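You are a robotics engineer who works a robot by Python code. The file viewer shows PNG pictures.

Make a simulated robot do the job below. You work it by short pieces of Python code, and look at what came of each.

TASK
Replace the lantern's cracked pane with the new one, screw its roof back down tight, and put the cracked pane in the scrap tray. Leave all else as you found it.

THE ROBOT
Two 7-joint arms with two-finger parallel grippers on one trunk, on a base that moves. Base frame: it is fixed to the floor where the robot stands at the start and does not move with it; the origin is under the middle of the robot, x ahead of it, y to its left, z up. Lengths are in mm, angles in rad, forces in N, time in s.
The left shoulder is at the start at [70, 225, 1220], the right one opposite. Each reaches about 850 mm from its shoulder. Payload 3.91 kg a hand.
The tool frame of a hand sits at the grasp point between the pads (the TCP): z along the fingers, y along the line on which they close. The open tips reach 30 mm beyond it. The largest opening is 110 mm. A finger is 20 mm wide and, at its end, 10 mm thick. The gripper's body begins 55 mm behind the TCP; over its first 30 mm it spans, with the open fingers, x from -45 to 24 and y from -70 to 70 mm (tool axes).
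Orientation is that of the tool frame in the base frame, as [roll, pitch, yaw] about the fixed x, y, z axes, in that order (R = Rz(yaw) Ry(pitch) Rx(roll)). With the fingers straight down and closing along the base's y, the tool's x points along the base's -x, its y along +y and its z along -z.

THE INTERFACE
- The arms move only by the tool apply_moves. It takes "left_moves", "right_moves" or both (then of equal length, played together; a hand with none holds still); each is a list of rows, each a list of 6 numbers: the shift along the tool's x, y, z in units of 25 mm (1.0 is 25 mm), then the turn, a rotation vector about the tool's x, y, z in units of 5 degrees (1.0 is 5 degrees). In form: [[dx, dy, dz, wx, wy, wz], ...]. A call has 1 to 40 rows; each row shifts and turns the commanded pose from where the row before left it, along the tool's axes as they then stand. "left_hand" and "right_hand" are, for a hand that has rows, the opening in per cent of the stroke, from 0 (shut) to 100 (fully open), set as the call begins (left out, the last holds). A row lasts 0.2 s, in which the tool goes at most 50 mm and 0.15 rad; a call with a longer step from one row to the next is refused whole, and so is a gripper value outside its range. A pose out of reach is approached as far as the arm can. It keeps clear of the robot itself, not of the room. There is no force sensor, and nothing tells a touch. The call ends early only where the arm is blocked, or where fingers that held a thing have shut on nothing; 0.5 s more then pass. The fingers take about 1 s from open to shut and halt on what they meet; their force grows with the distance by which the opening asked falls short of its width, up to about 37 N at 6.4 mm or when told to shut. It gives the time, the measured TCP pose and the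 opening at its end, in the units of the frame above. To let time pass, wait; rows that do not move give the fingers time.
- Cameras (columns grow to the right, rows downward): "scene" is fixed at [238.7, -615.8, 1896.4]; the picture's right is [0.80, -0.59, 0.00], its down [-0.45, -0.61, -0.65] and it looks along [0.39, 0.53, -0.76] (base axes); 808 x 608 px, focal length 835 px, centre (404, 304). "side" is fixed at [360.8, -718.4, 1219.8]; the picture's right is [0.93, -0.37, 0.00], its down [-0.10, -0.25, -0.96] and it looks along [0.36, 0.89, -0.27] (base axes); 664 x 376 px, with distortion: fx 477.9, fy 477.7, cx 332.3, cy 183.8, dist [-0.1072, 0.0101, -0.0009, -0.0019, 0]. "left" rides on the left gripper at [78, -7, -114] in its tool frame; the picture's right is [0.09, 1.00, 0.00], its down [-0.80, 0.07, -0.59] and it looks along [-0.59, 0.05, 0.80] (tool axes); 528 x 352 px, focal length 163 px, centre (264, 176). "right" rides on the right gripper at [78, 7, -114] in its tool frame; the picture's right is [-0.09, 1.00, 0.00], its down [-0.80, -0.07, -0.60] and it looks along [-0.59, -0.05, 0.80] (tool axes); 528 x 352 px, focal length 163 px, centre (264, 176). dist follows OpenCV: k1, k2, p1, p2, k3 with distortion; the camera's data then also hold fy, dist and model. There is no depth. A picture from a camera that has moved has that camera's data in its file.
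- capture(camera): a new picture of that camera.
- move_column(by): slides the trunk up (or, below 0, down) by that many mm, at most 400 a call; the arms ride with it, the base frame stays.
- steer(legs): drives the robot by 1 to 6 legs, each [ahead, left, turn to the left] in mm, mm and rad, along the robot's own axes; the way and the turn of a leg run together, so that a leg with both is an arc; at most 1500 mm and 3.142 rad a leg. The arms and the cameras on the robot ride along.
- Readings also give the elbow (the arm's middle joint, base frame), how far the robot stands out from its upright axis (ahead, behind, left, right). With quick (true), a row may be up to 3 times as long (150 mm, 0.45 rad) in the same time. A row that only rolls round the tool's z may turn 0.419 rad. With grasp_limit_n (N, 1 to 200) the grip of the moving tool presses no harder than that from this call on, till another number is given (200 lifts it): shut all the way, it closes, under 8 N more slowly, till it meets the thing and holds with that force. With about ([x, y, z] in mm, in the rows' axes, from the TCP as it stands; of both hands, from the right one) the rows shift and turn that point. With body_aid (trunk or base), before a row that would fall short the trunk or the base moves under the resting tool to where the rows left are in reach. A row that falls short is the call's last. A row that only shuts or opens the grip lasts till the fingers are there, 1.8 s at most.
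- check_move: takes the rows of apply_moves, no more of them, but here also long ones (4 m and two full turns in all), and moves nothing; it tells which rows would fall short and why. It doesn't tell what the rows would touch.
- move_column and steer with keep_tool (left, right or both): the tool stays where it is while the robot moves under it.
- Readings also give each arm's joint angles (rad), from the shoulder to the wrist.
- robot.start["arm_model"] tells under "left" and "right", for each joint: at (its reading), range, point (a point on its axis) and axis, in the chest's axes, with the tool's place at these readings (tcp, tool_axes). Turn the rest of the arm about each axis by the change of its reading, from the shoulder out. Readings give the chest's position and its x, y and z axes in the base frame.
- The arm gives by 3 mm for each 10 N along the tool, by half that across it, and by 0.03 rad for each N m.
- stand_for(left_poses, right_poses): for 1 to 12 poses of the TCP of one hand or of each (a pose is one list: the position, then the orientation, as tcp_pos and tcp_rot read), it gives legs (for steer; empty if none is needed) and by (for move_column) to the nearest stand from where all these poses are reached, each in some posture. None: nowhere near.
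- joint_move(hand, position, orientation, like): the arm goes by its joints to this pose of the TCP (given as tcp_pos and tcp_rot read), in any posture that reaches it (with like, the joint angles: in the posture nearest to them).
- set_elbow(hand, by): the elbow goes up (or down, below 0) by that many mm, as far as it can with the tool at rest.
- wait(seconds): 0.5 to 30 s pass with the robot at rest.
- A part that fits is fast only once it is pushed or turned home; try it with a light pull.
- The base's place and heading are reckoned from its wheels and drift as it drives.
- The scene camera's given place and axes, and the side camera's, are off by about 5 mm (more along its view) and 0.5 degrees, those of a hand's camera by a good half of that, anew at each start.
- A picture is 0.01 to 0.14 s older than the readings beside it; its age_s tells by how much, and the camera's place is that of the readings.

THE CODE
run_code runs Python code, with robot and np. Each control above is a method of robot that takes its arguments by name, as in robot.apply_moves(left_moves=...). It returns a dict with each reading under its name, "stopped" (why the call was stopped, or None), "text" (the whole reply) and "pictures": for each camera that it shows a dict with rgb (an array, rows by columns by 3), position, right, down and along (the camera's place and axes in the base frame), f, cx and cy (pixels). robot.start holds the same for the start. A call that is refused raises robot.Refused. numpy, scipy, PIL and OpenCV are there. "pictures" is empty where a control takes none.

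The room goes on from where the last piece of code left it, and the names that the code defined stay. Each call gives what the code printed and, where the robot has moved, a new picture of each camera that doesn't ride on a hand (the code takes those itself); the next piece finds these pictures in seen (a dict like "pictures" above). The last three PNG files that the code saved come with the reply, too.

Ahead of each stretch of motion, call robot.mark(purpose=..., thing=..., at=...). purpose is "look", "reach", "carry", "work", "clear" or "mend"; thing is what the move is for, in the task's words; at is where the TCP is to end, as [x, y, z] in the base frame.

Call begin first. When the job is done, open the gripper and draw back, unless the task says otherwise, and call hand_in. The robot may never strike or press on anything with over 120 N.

Request:
begin()

```text
The code runs in /workdir/runs/start0.
time_s: 0.0
left_tcp_pos: [530.7, 179.5, 1133.1]
left_tcp_rot: [3.141, -0.001, 3.141]
left_width: 110.0
left_joint angles: [2.306, 0.466, -2.128, 1.485, -1.461, 0.651, 2.442]
left_elbow: [284.3, 347.0, 1396.3]
right_tcp_pos: [419.7, -142.7, 1101.6]
right_tcp_rot: [-3.142, -0.001, 3.141]
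right_width: 110.1
right_joint angles: [2.265, 0.66, -1.894, 2.0, -1.461, 0.538, 2.852]
right_elbow: [263.4, -393.0, 1373.6]
trunk travel left (down, up): [-715.0, 225.0]
robot x, y, heading: [1.0, -0.3, 0.0]
stands out: [583.0, 265.0, 425.0, 465.0]
chest position: [3.9, -0.9, 1220.5]
chest axes: [[1.0, 0.0, -0.0042], [0.0, 1.0, 0.0], [0.0042, 0.0, 1.0]]
at 0 s; pictures: scene, side
```

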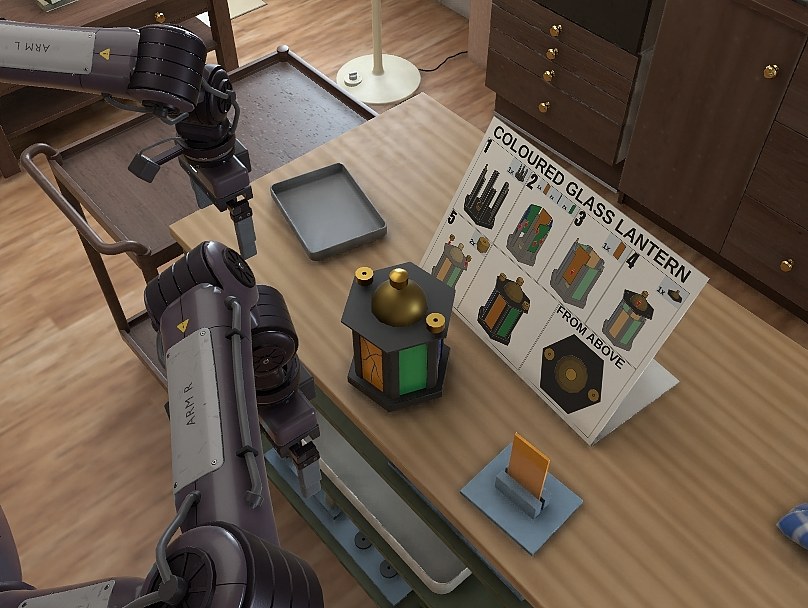

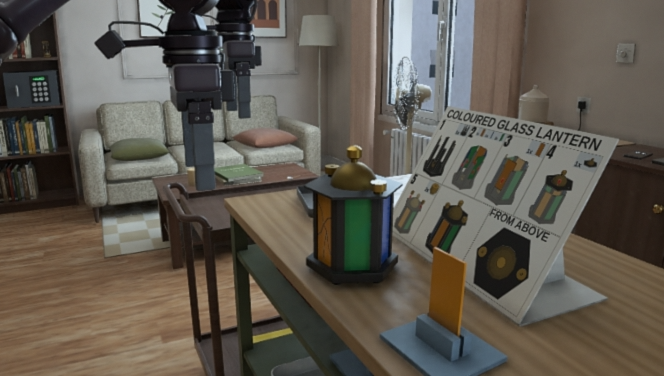

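```python
from PIL import Image
import numpy as np, cv2
S=robot.start
print(S.keys())
print({k:(v if k!='rgb' else v.shape) for k,v in S['pictures']['scene'].items()})
print({k:(v if k!='rgb' else v.shape) for k,v in S['pictures']['side'].items()})
print(S['arm_model'])
def crop(p,box,scale,name):
    im=Image.fromarray(p['rgb'] if isinstance(p,dict) else p).crop(box)
    im=im.resize((int(im.width*scale),int(im.height*scale)),Image.LANCZOS); im.save(name)
crop(S['pictures']['scene'],(410,100,720,450),3.5,'a.png')
crop(S['pictures']['scene'],(320,245,480,425),6,'b.png')
crop(S['pictures']['side'],(290,95,630,376),3.5,'c.png')
```

```text
dict_keys(['stopped', 'text', 'time_s', 'left_tcp_pos', 'left_tcp_rot', 'left_width', 'left_joint angles', 'left_elbow', 'right_tcp_pos', 'right_tcp_rot', 'right_width', 'right_joint angles', 'right_elbow', 'trunk travel left (down, up)', 'robot x, y, heading', 'stands out', 'chest position', 'chest axes', 'pictures', 'arm_model'])
{'position': array([ 238.7, -615.8, 1896.4]), 'right': array([ 0.8046, -0.5938,  0.    ]), 'down': array([-0.4497, -0.6092, -0.6532]), 'along': array([ 0.3879,  0.5255, -0.7572]), 'f': 835.2, 'cx': 404.0, 'cy': 304.0, 'age_s': 0.059, 'rgb': (608, 808, 3)}
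{'position': array([ 360.8, -718.4, 1219.8]), 'right': array([ 0.9277, -0.3732,  0.    ]), 'down': array([-0.0993, -0.2469, -0.964 ]), 'along': array([ 0.3598,  0.8943, -0.2661]), 'f': 477.9, 'cx': 332.3, 'cy': 183.8, 'fy': 477.7, 'dist': array([-0.1072,  0.0101, -0.0009, -0.0019,  0.    ]), 'model': 'radial', 'age_s': 0.107, 'rgb': (376, 664, 3)}
{'left': {'at': [2.3061, 0.46583, -2.12686, 1.4858, -1.46171, 0.65171, 2.44172], 'range': [[-1.15192, 2.96706], [-0.40143, 2.56563], [-2.56563, 2.56563], [0.03491, 2.51327], [-1.46608, 1.46608], [-2.00713, 2.00713], [-3.00197, 3.00197]], 'point': [[64.8, 155.1, 0.5], [64.8, 225.1, 0.5], [124.2, 265.5, 54.6], [275.6, 344.7, 178.4], [484.7, 150.3, 167.5], [520.0, 179.6, 108.1], [520.4, 179.6, 53.1]], 'axis': [[0.0, -1.0, 0.0], [-0.6739, 0.0, 0.7388], [-0.6601, -0.4492, -0.6021], [0.3972, 0.4716, -0.7873], [-0.6036, -0.512, -0.6112], [-0.6439, 0.7651, -0.005], [-0.0077, 0.0, 1.0]], 'slides': [False, False, False, False, False, False, False], 'tcp': [521.4, 179.6, -81.9], 'tool_axes': [[-1.0, 0.0001, -0.0077], [0.0001, 1.0, 0.0], [0.0077, 0.0, -1.0]]}, 'right': {'at': [2.26631, 0.65904, -1.89281, 1.99945, -1.46154, 0.53704, 2.85204], 'range': [[-1.15192, 2.96706], [-0.40143, 2.56563], [-2.56563, 2.56563], [0.03491, 2.51327], [-1.46608, 1.46608], [-2.00713, 2.00713], [-3.00197, 3.00197]], 'point': [[64.8, -154.9, 0.5], [64.8, -224.9, 0.5], [119.3, -280.0, 46.3], [259.3, -393.6, 155.9], [372.0, -131.6, 140.1], [409.3, -142.6, 75.9], [409.7, -142.6, 20.9]], 'axis': [[0.0, -1.0, 0.0], [0.644, 0.0, -0.7651], [0.6049, -0.6123, 0.5092], [-0.4626, 0.2503, 0.8505], [0.8196, -0.2452, 0.5179], [0.2857, 0.9583, 0.0015], [0.0074, -0.0006, -1.0]], 'slides': [False, False, False, False, False, False, False], 'tcp': [410.7, -142.7, -114.1], 'tool_axes':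 [[-1.0, 0.0002, -0.0074], [0.0002, 1.0, -0.0006], [0.0074, -0.0006, -1.0]]}}
at 0 s; pictures: a.png, b.png, c.png
```

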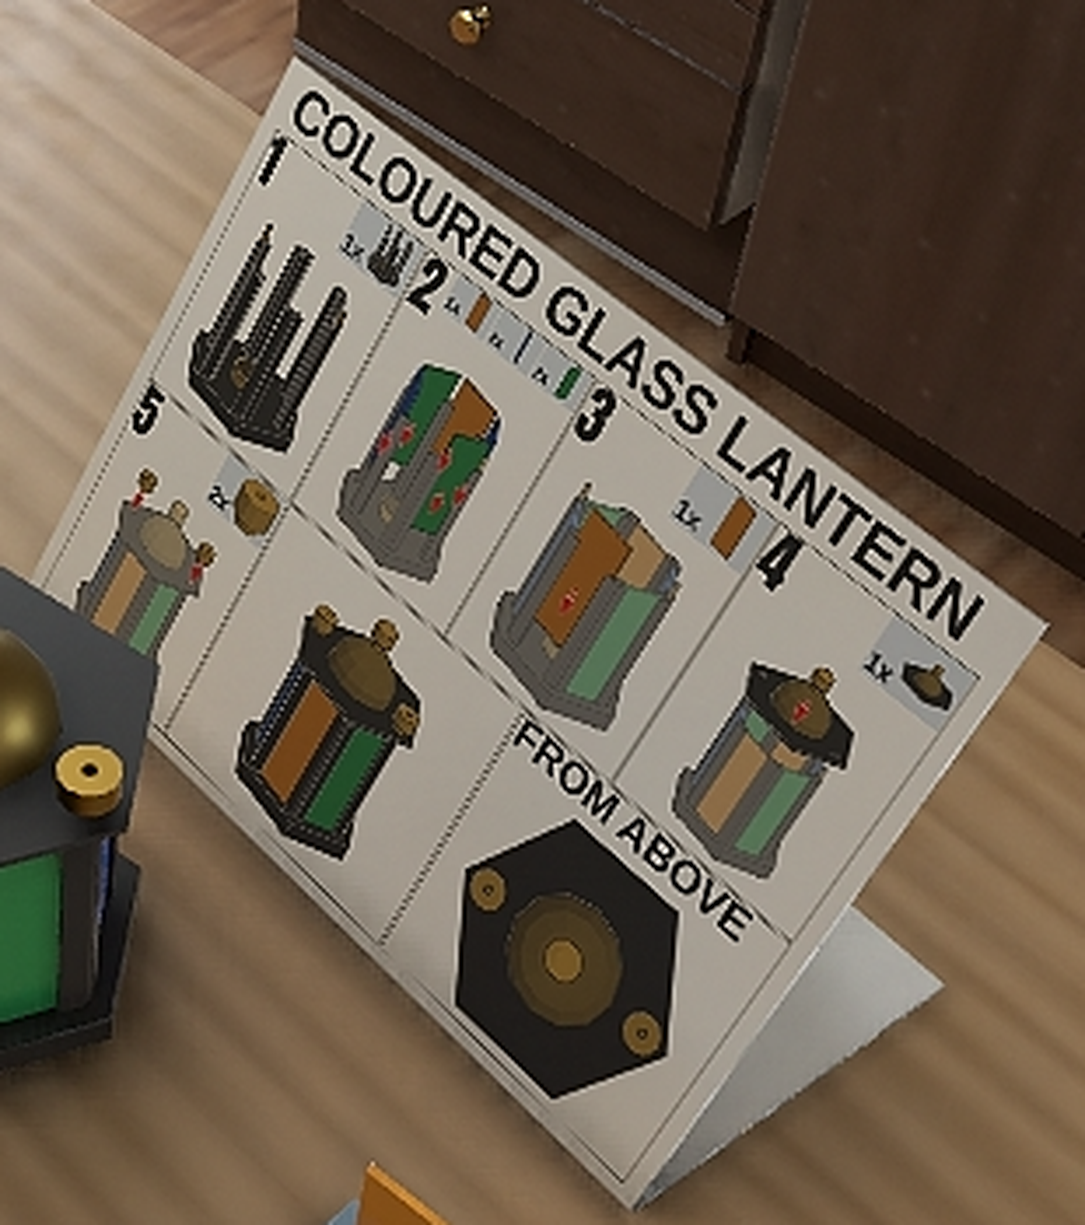

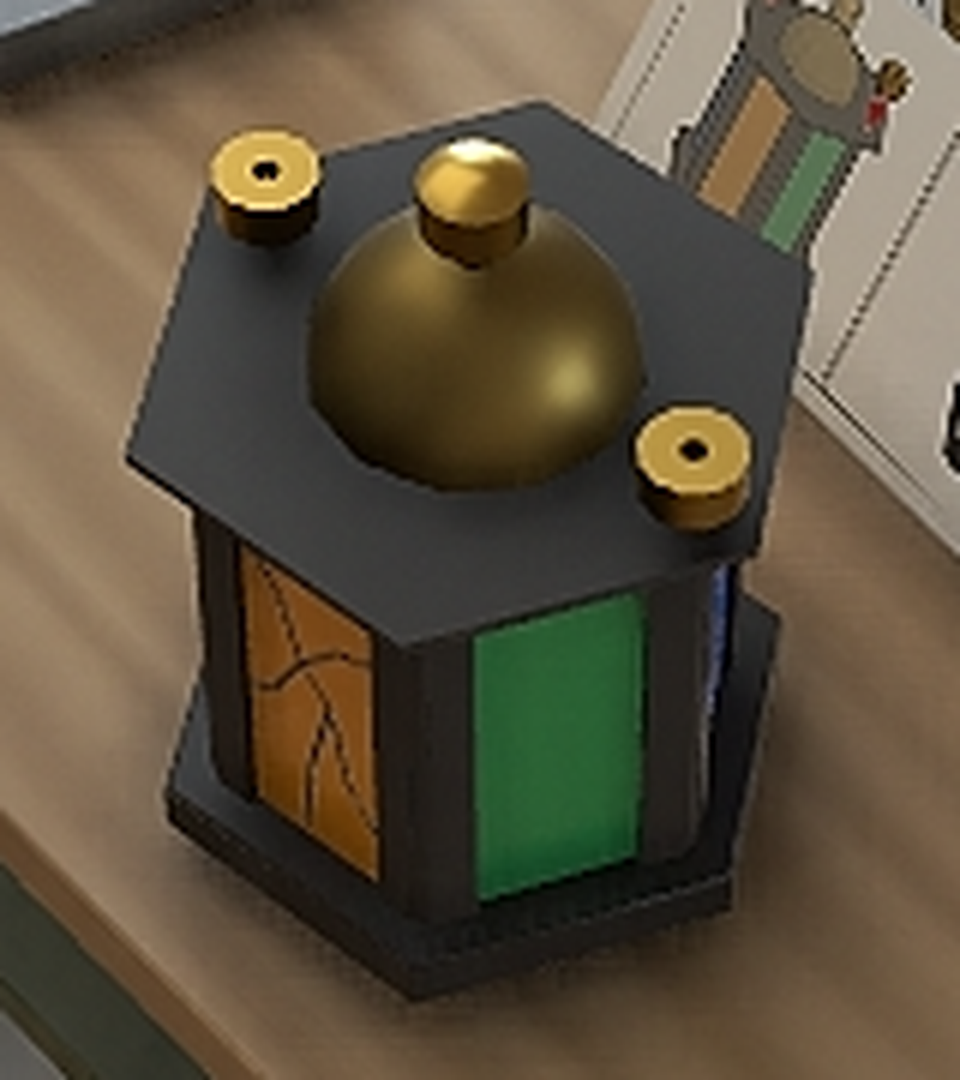

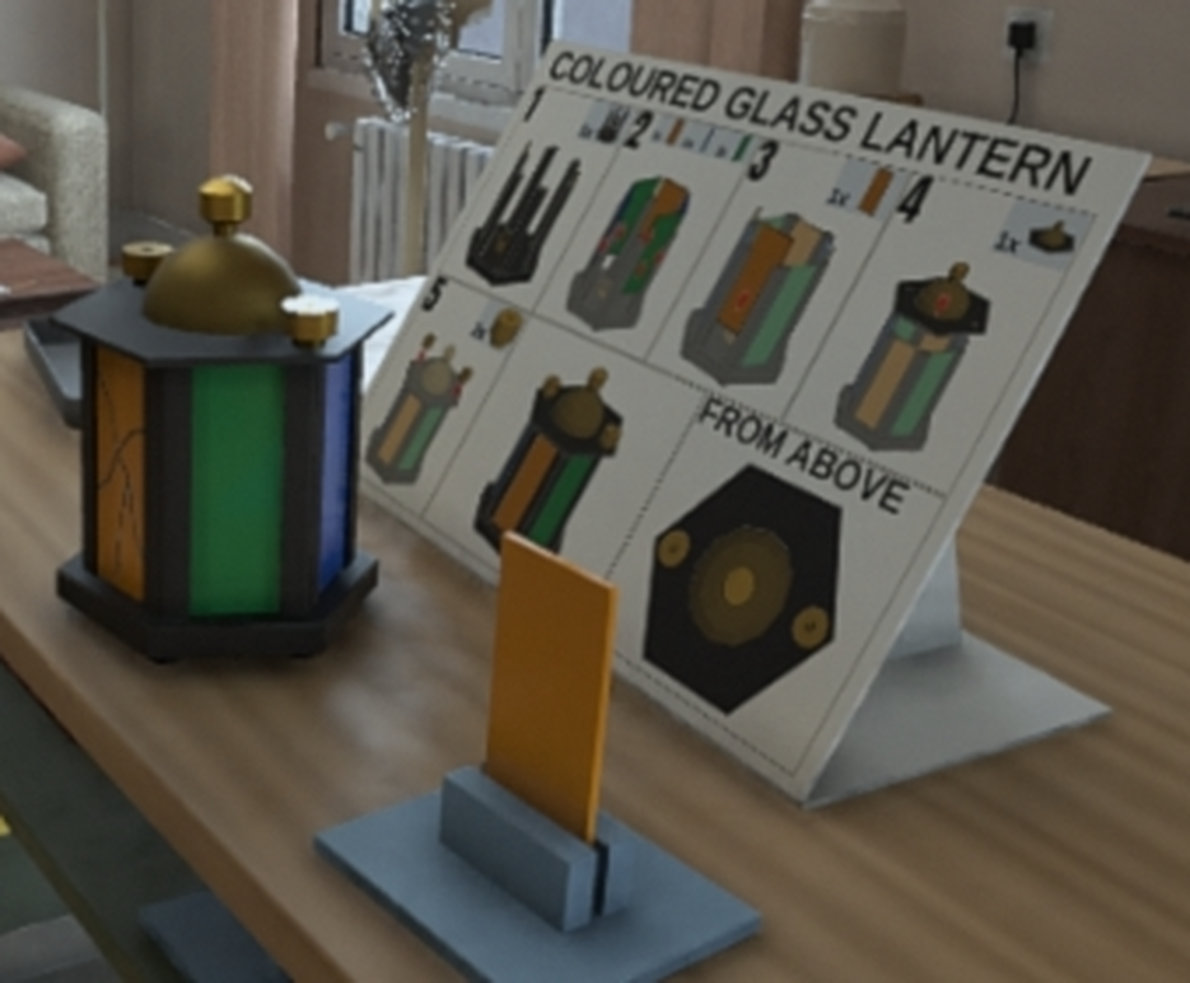

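```python
def cap(c):
    r=robot.capture(camera=c); return r['pictures'][c]
PL0=cap('left'); PR0=cap('right')
print({k:(v if k!='rgb' else v.shape) for k,v in PL0.items()})
print({k:(v if k!='rgb' else v.shape) for k,v in PR0.items()})
crop(PL0,(0,0,528,352),2.5,'a.png'); crop(PR0,(0,0,528,352),2.5,'b.png')
# rectified card
def avg(c,n=8):
    ps=[cap(c) for i in range(n)]
    p=dict(ps[-1]); p['rgb']=np.mean([q['rgb'].astype(float) for q in ps],0).round().astype(np.uint8); return p
SC0=avg('scene'); SD0=avg('side')
src=np.float32([[495,116],[709,279],[591,445],[410,285]])
H=cv2.getPerspectiveTransform(src,np.float32([[0,0],[1400,0],[1400,1000],[0,1000]]))
Image.fromarray(cv2.warpPerspective(SC0['rgb'],H,(1400,1000),flags=cv2.INTER_CUBIC)).save('c.png')
```

```text
{'position': array([ 452. ,  173.4, 1249.1]), 'right': array([-8.690e-02,  9.962e-01, -4.000e-04]), 'down': array([0.8021, 0.0702, 0.593 ]), 'along': array([ 0.5908,  0.0511, -0.8052]), 'f': 162.7, 'cx': 264.0, 'cy': 176.0, 'age_s': 0.02, 'rgb': (352, 528, 3)}
{'position': array([ 340.1, -136.9, 1214.9]), 'right': array([ 0.0892,  0.996 , -0.0021]), 'down': array([ 0.8018, -0.0705,  0.5934]), 'along': array([ 0.5909, -0.0547, -0.8049]), 'f': 162.7, 'cx': 264.0, 'cy': 176.0, 'age_s': 0.048, 'rgb': (352, 528, 3)}
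at 0 s; pictures: a.png, b.png, c.png
```

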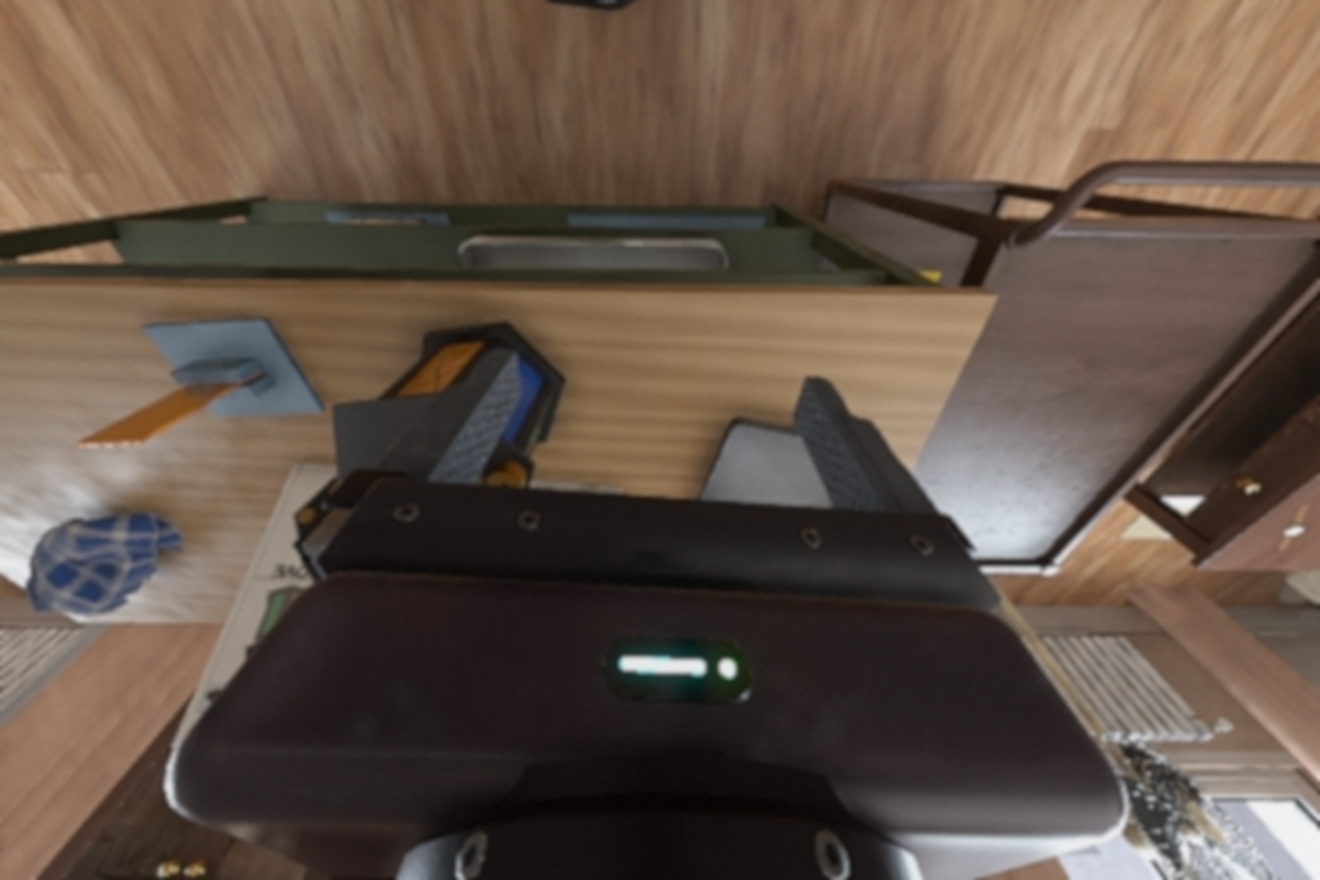

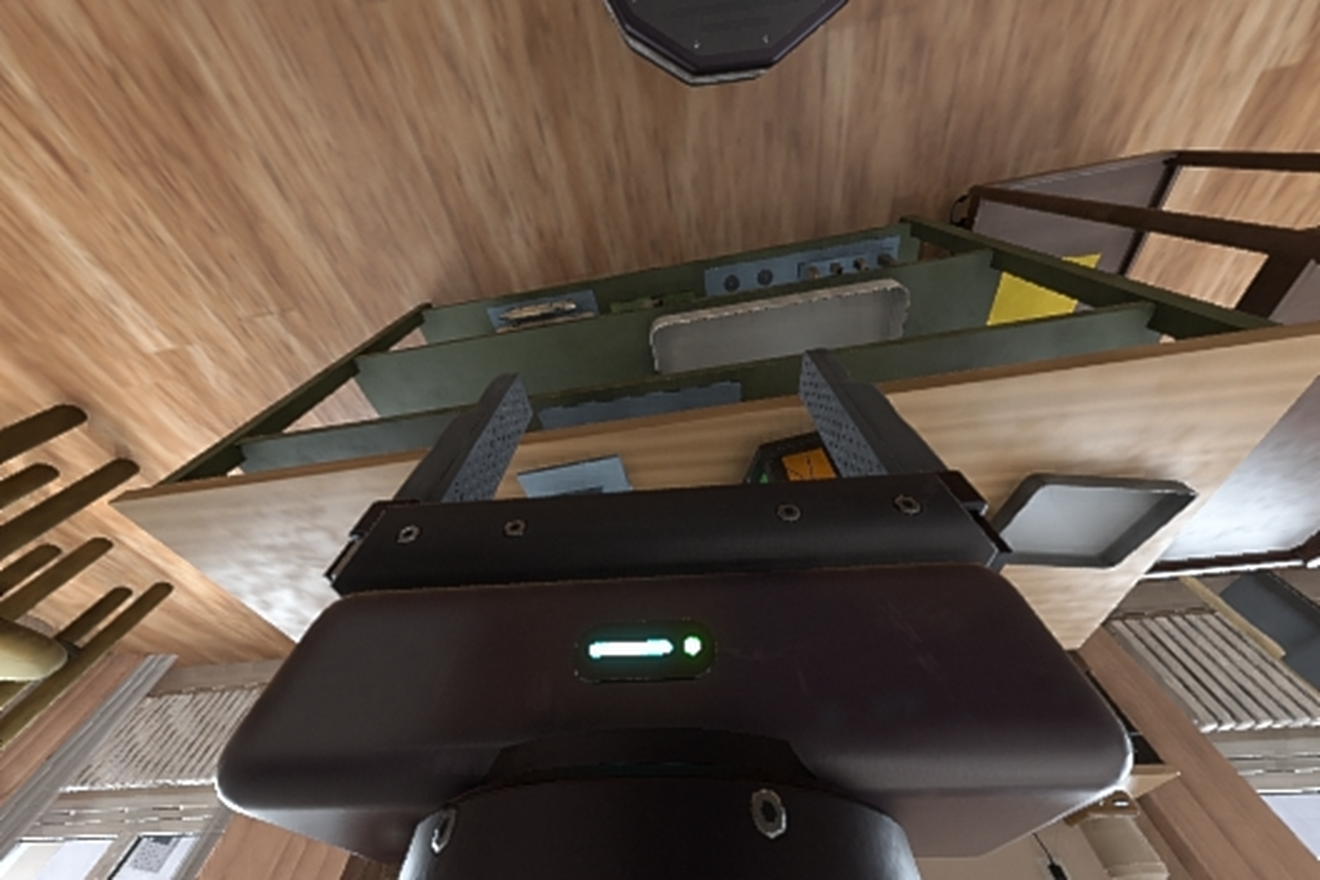

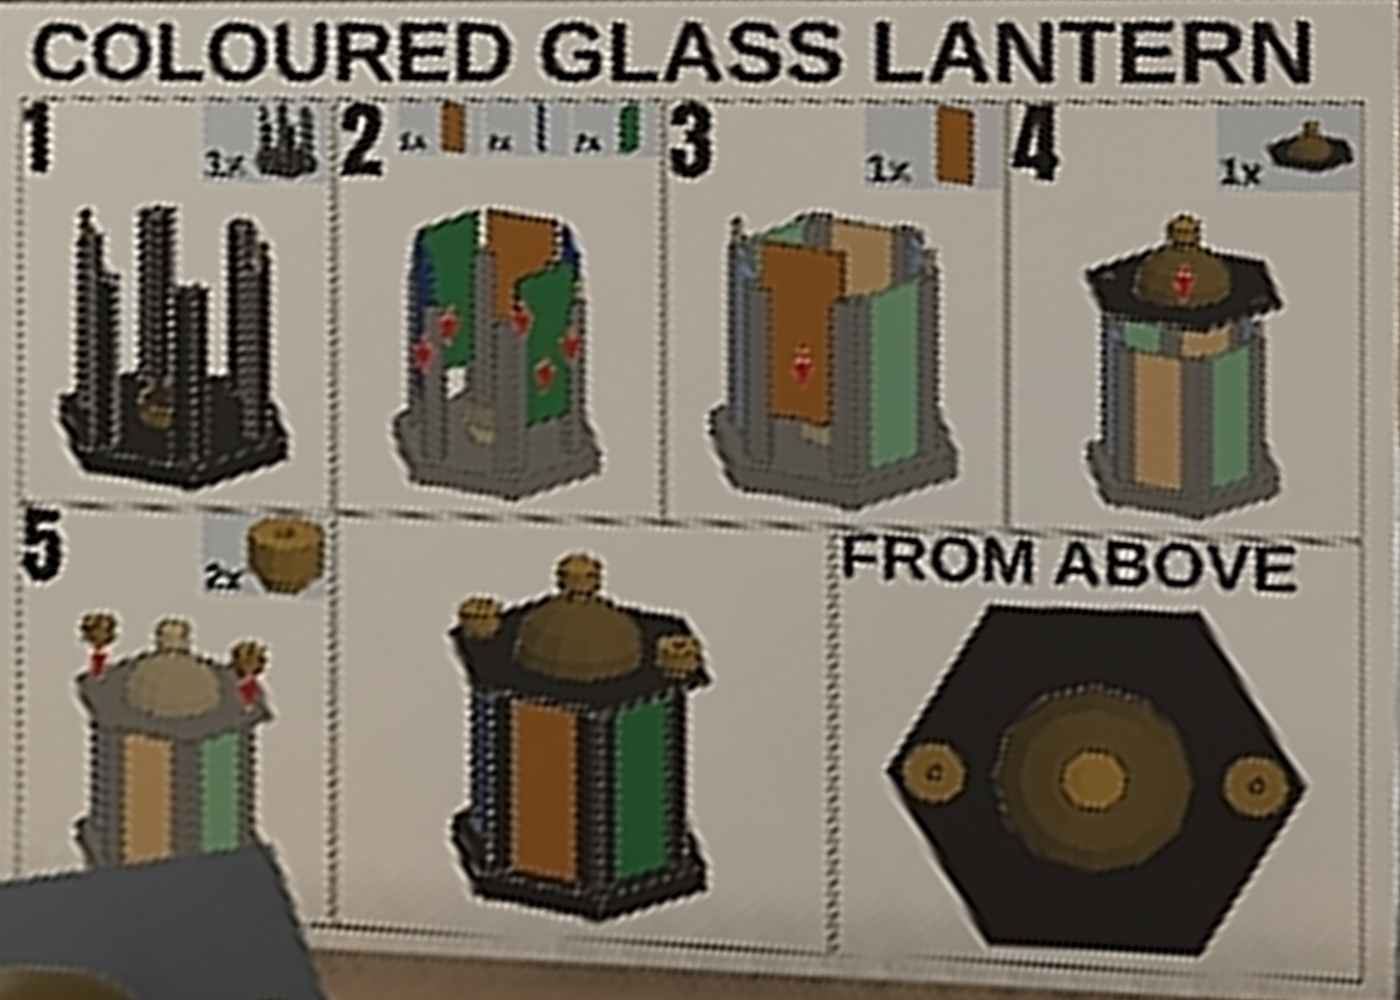

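```python
from PIL import ImageDraw
from scipy.spatial.transform import Rotation as Rot
from scipy.optimize import least_squares
np.set_printoptions(precision=2,suppress=True,linewidth=150)
def camR(p):
    M=np.array([p['right'],p['down'],p['along']],float)
    U,_,V=np.linalg.svd(M); return U@V
def proj(p,X):
    X=np.atleast_2d(np.array(X,float)); c=(X-p['position'])@camR(p).T
    x=c[:,0]/c[:,2]; y=c[:,1]/c[:,2]
    if 'dist' in p and p['dist'] is not None:
        k1,k2,p1,p2,k3=p['dist']; r2=x*x+y*y; s=1+k1*r2+k2*r2**2+k3*r2**3
        x,y=x*s+2*p1*x*y+p2*(r2+2*x*x), y*s+p1*(r2+2*y*y)+2*p2*x*y
    return np.stack([p['f']*x+p['cx'],p.get('fy',p['f'])*y+p['cy']],1)
def ray(p,uv):
    if 'dist' in p and p['dist'] is not None:
        K=np.array([[p['f'],0,p['cx']],[0,p['fy'],p['cy']],[0,0,1]])
        x,y=cv2.undistortPoints(np.array([[uv]],float),K,np.array(p['dist'],float))[0,0]
    else: x,y=(uv[0]-p['cx'])/p['f'],(uv[1]-p['cy'])/p['f']
    d=camR(p).T@np.array([x,y,1]); return np.array(p['position'],float),d/np.linalg.norm(d)
def onz(p,uv,z):
    o,d=ray(p,uv); return o+d*(z-o[2])/d[2]
def tri(*obs):
    A=np.zeros((3,3));b=np.zeros(3)
    for p,uv in obs:
        o,d=ray(p,uv); M=np.eye(3)-np.outer(d,d); A+=M;b+=M@o
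    X=np.linalg.solve(A,b)
    return X,[ (proj(p,X)[0]-uv).round(1).tolist() for p,uv in obs]
# continuous pixel coords: pixel i spans [i,i+1)
def gcrop(p,box,scale,name,step=10,pts=None,lines=None,gamma=1.0,grid=True):
    a=p['rgb'] if isinstance(p,dict) else p
    if gamma!=1: a=(255*(a/255.)**gamma).astype(np.uint8)
    im=Image.fromarray(a).crop(box); im=im.resize((int(im.width*scale),int(im.height*scale)),Image.BICUBIC)
    d=ImageDraw.Draw(im,'RGBA')
    for x in range((box[0]//step+1)*step,box[2],step):
        X=(x-box[0])*scale; d.line([(X,0),(X,im.height if grid else 8)],fill=(0,255,255,50 if grid else 255)); d.text((X+2,2),str(x),fill=(255,255,0))
    for y in range((box[1]//step+1)*step,box[3],step):
        Y=(y-box[1])*scale; d.line([(0,Y),(im.width if grid else 8,Y)],fill=(0,255,255,50 if grid else 255)); d.text((2,Y+2),str(y),fill=(255,255,0))
    if pts is not None:
        for u,v in proj(p,pts):
            X,Y=(u-box[0])*scale,(v-box[1])*scale; d.ellipse([X-2,Y-2,X+2,Y+2],fill=(255,0,0))
    if lines is not None:
        for L in lines:
            q=(proj(p,L)-box[:2])*scale; d.line([tuple(x) for x in q],fill=(255,0,255,200))
    if name: im.save(name)
    return im
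gcrop(SC0,(330,250,470,420),7,'a.png',gamma=.7)
gcrop(SD0,(295,135,415,295),7,'b.png',gamma=.7)
```

```text
at 0 s; pictures: a.png, b.png
```

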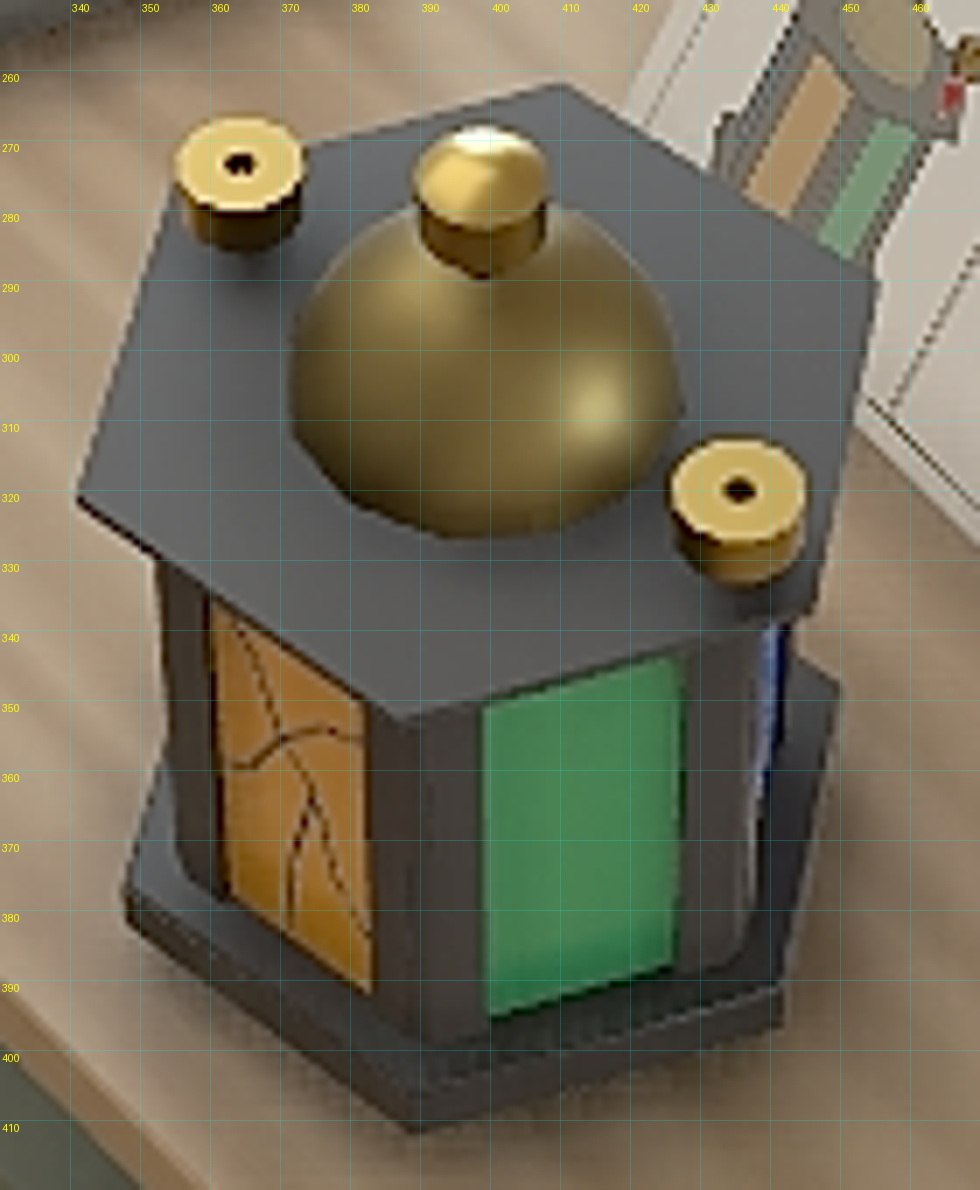

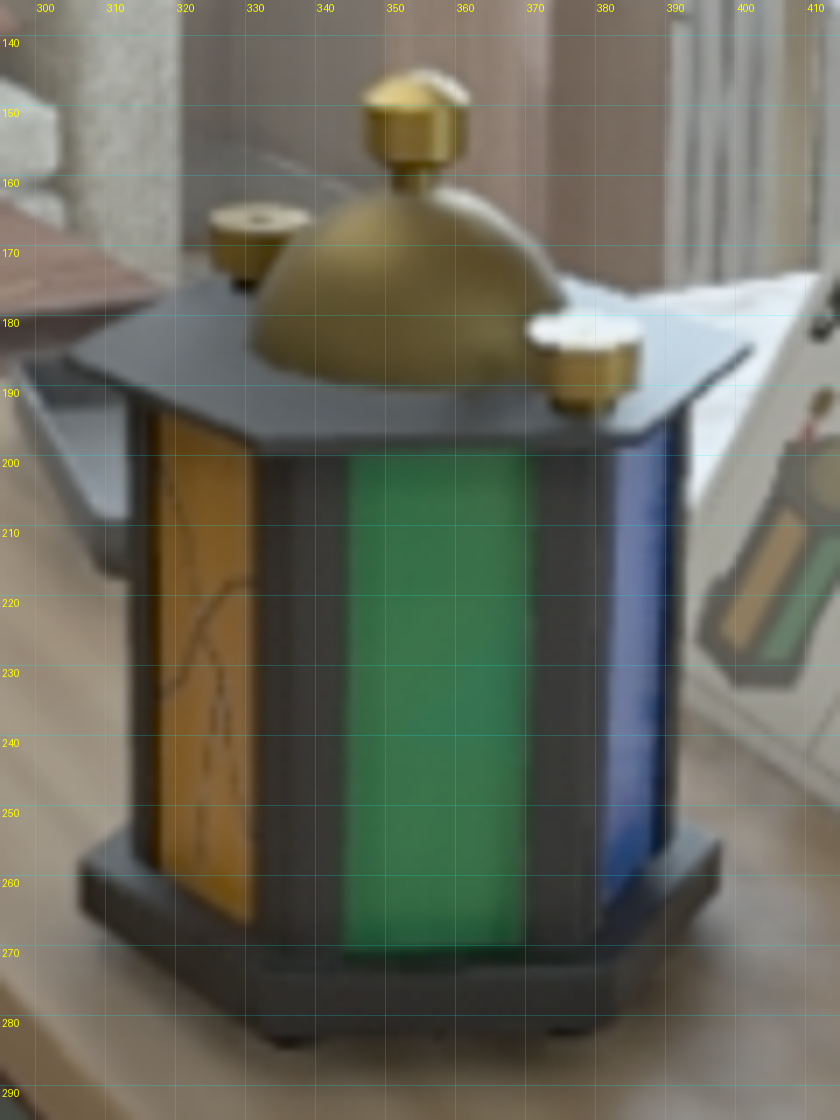

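```python
pts={'nutL':((364.3,273.3),(332.2,166.2)),'nutR':((435.5,319.9),(378.6,182)),
'roofFL':((341,321),(304.3,185.2)),'roofFR':((387,352),(331.8,197.6)),'roofR':((446,336.8),(386.5,196.5)),'roofBR':((455.3,290),(402.5,184.2)),
'knob':((398.6,275.5),(354.3,149)),
'baseFL':((347.3,377),(306,258)),'baseFR':((389,405.8),(331.8,273.6)),'baseR':((441.7,390.7),(382.3,272)),'baseBR':((450,348),(398,255)),
'paneBR':((383,391.8),(331,267)),'greenBL':((399.3,395.3),(343.8,271.3)),'greenBR':((426.5,387.5),(369.8,270.2))}
T={}
for k,(a,b) in pts.items():
    T[k],e=tri((SC0,a),(SD0,b)); print(k,T[k],e)
gcrop(SC0,(450,420,600,565),7,'a.png',gamma=.8)
gcrop(SD0,(370,235,520,376),7,'b.png',gamma=.8)
gcrop(SC0,(160,140,400,280),5,'c.png',gamma=.8)
```

```text
nutL [ 678.77   74.95 1017.19] [[0.6, -0.2], [-0.5, 0.1]]
nutR [ 707.84  -54.26 1016.78] [[0.6, -0.2], [-0.6, 0.1]]
roofFL [610.49  34.23 998.55] [[0.7, -0.3], [-0.6, 0.2]]
roofFR [629.78 -47.36 997.54] [[0.1, -0.0], [-0.1, 0.0]]
roofR [711.68 -74.45 997.41] [[1.0, -0.3], [-0.8, 0.2]]
roofBR [776.79 -13.31 995.42] [[0.7, -0.2], [-0.6, 0.1]]
knob [ 692.83    9.85 1060.3 ] [[0.9, -0.3], [-0.7, 0.2]]
baseFL [612.63  35.57 861.62] [[0.2, -0.1], [-0.2, 0.0]]
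baseFR [630.99 -46.16 864.64] [[-0.3, 0.2], [0.3, -0.1]]
baseR [711.79 -70.66 863.46] [[0.3, -0.1], [-0.2, 0.0]]
baseBR [774.17 -13.02 860.34] [[0.5, -0.1], [-0.4, 0.1]]
paneBR [639.39 -20.   863.59] [[0.0, -0.0], [-0.0, 0.0]]
greenBL [656.16 -37.79 860.47] [[-0.2, 0.1], [0.2, -0.0]]
greenBR [698.25 -50.85 860.5 ] [[0.2, -0.1], [-0.2, 0.0]]
at 0 s; pictures: a.png, b.png, c.png
```

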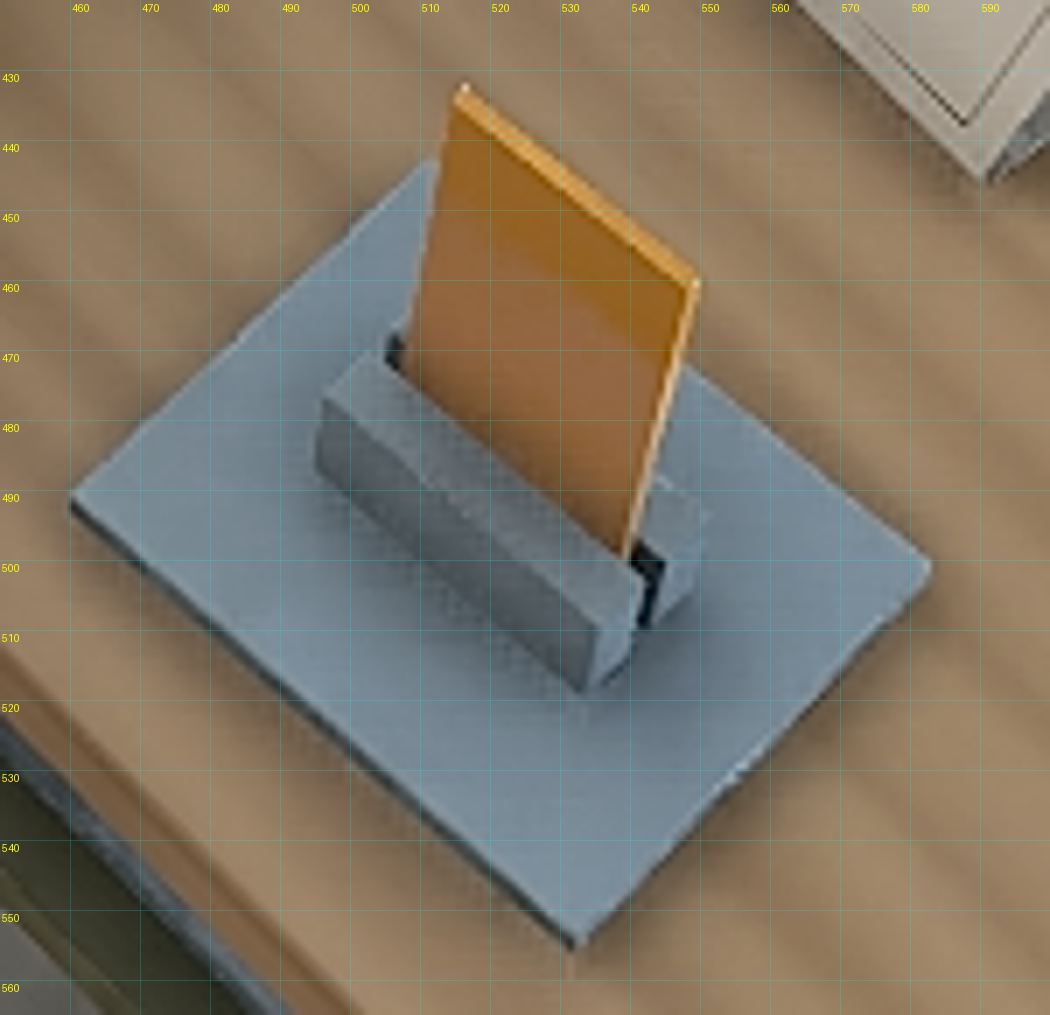

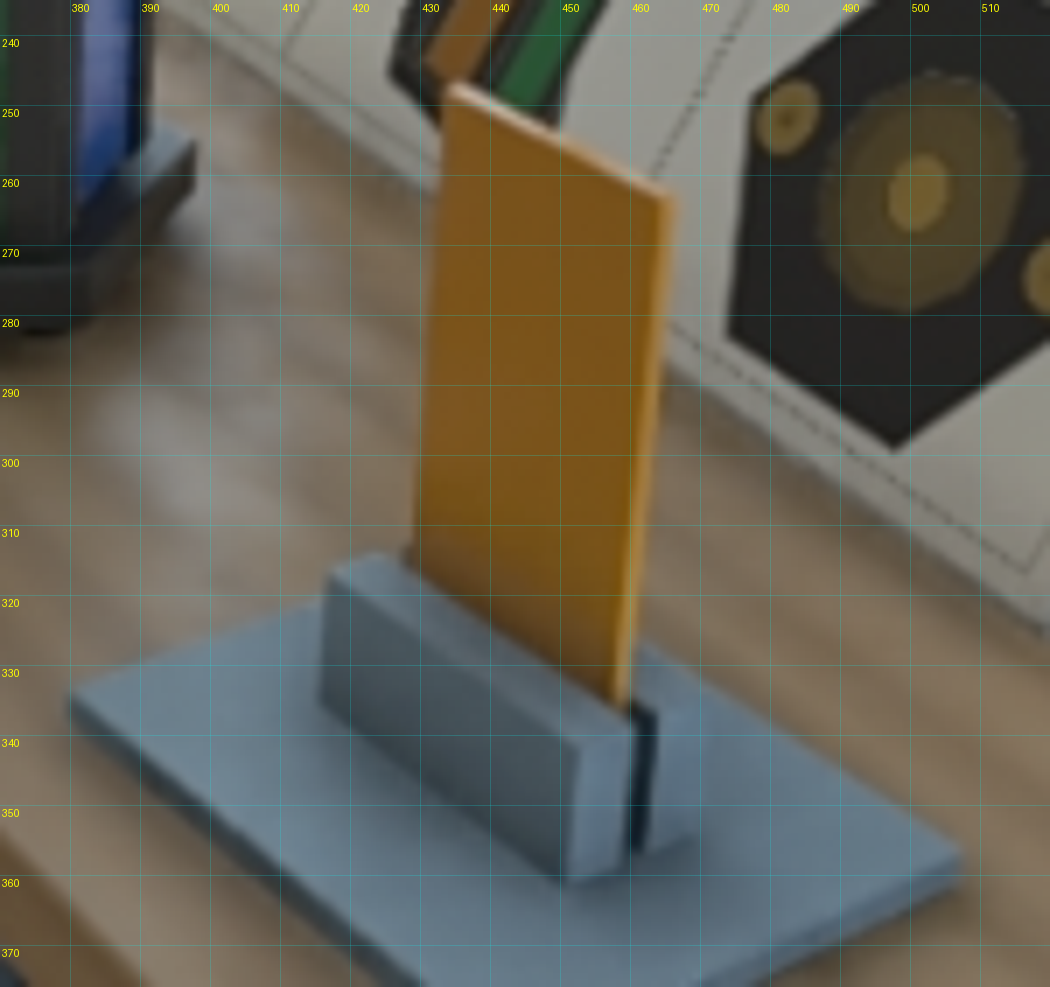

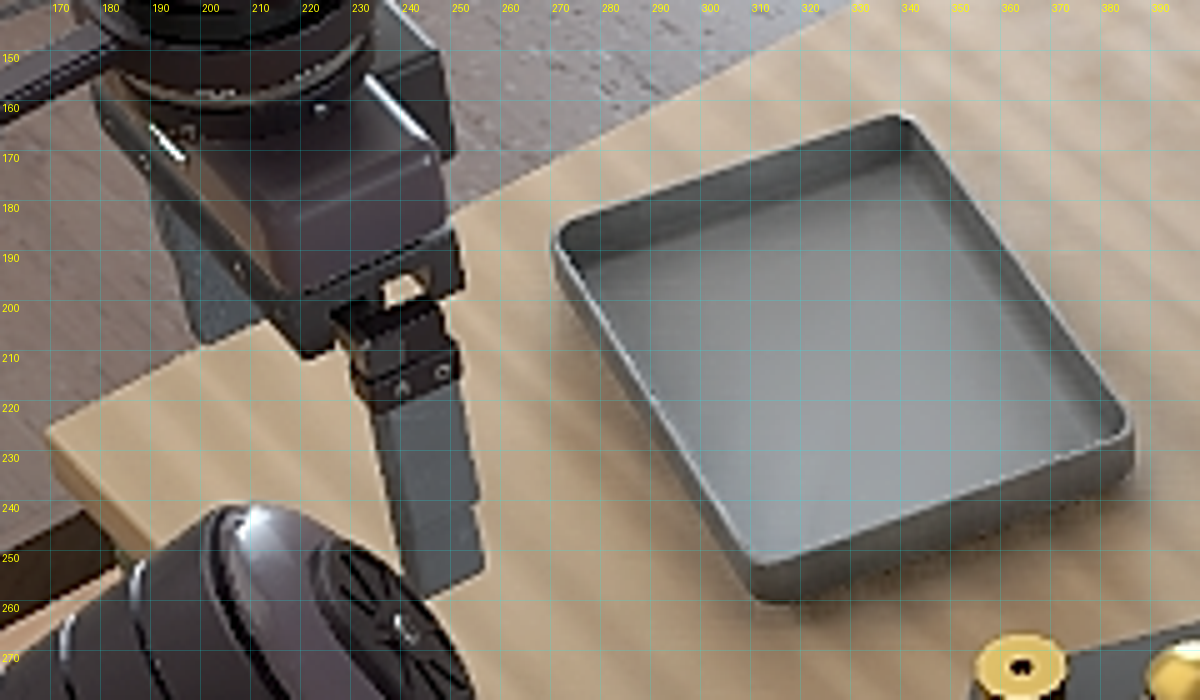

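```python
pts2={'newTL':((515.8,433),(434.7,247.5)),'newTR':((549,460.8),(465.3,263)),
'newBR':((539.3,499.3),(458.5,335.5)),
'stFL':((460,490.5),(379.7,333.7)),'stBR':((583.3,500.7),(507.5,356.7)),
'blkFLt':((495.8,476.3),(417,317)),'blkFRt':((535.3,509.5),(452.8,341)),'blkFRb':((533,519),(450.7,361.5)),'blkFLb':((494.7,486.3),(415.5,335.5)),
'tblcorner':((169,226.3),(224,198.5)),'cardTL':((495,116),(447.5,106)),'cardTR':((709,279),(618,138.5)),'cardBR':((591,446),(520,325))}
for k,(a,b) in pts2.items():
    T[k],e=tri((SC0,a),(SD0,b)); print(k,T[k],e)
for uv in [(268,185),(341,161),(388,227),(311,255)]: print(onz(SC0,uv,865))
for uv in [(169,226),(422,93),(535,608)]: print(onz(SC0,uv,840))
def pose(r,h): return np.array(r[h+'_tcp_pos'],float), Rot.from_euler('xyz',r[h+'_tcp_rot']).as_matrix()
def finger_lines(r,h):
    p,R=pose(r,h); w=r[h+'_width']/2; L=[]
    for s in(1,-1):
        c=[[-10,s*w,30],[10,s*w,30],[10,s*(w+10),30],[-10,s*(w+10),30],[-10,s*w,30]]
        L.append(p+np.array(c)@R.T)
        for x in(-10,10): L.append(p+np.array([[x,s*w,30],[x,s*w,-20]])@R.T)
    return L
FL=finger_lines(S,'left')+finger_lines(S,'right')
gcrop(SC0,(170,170,350,520),4,'a.png',gamma=.7,lines=FL,grid=False)
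gcrop(SD0,(160,50,280,210),7,'b.png',gamma=.7,lines=FL,grid=False)
a=gcrop(PL0,(150,130,380,220),6,None,gamma=.7,lines=finger_lines(S,'left'),grid=False)
b=gcrop(PR0,(150,130,380,220),6,None,gamma=.7,lines=finger_lines(S,'right'),grid=False)
def stack(ims,name,vert=True):
    W=max(i.width for i in ims) if vert else sum(i.width for i in ims); Hh=sum(i.height for i in ims) if vert else max(i.height for i in ims)
    o=Image.new('RGB',(W,Hh)); k=0
    for i in ims:
        o.paste(i,(0,k) if vert else (k,0)); k+=i.height if vert else i.width
    o.save(name)
stack([a,b],'c.png')
```

```text
newTL [ 696.1  -238.82  976.63] [[0.5, -0.1], [-0.5, 0.1]]
newTR [ 702.69 -294.34  977.03] [[0.8, -0.1], [-0.8, 0.1]]
newBR [ 702.79 -294.62  876.25] [[0.8, -0.2], [-0.8, 0.1]]
stFL [ 636.61 -208.67  844.77] [[0.2, -0.1], [-0.2, 0.0]]
stBR [ 764.6  -322.06  843.94] [[0.5, -0.1], [-0.5, 0.0]]
blkFLt [ 679.1  -232.91  874.68] [[0.8, -0.2], [-0.8, 0.1]]
blkFRt [ 688.11 -302.79  877.03] [[0.8, -0.2], [-0.9, 0.1]]
blkFRb [ 689.58 -301.51  845.46] [[0.5, -0.1], [-0.6, 0.1]]
blkFLb [ 679.63 -232.69  845.31] [[0.3, -0.1], [-0.3, 0.1]]
tblcorner [545.98 517.01 843.5 ] [[-0.1, 0.0], [0.0, -0.0]]
cardTL [ 984.35  156.51 1108.14] [[0.3, -0.1], [-0.2, 0.0]]
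cardTR [ 983.8  -267.2  1107.21] [[1.4, 0.1], [-1.3, 0.1]]
cardBR [ 837.85 -264.9   840.12] [[0.9, -0.1], [-0.9, 0.1]]
[737.12 485.33 865.  ]
[884.66 462.38 865.  ]
[851.24 261.84 865.  ]
[704.53 284.36 865.  ]
[547.49 521.51 840.  ]
[1164.24  573.43  840.  ]
[ 610.76 -392.15  840.  ]
at 0 s; pictures: a.png, b.png, c.png
```

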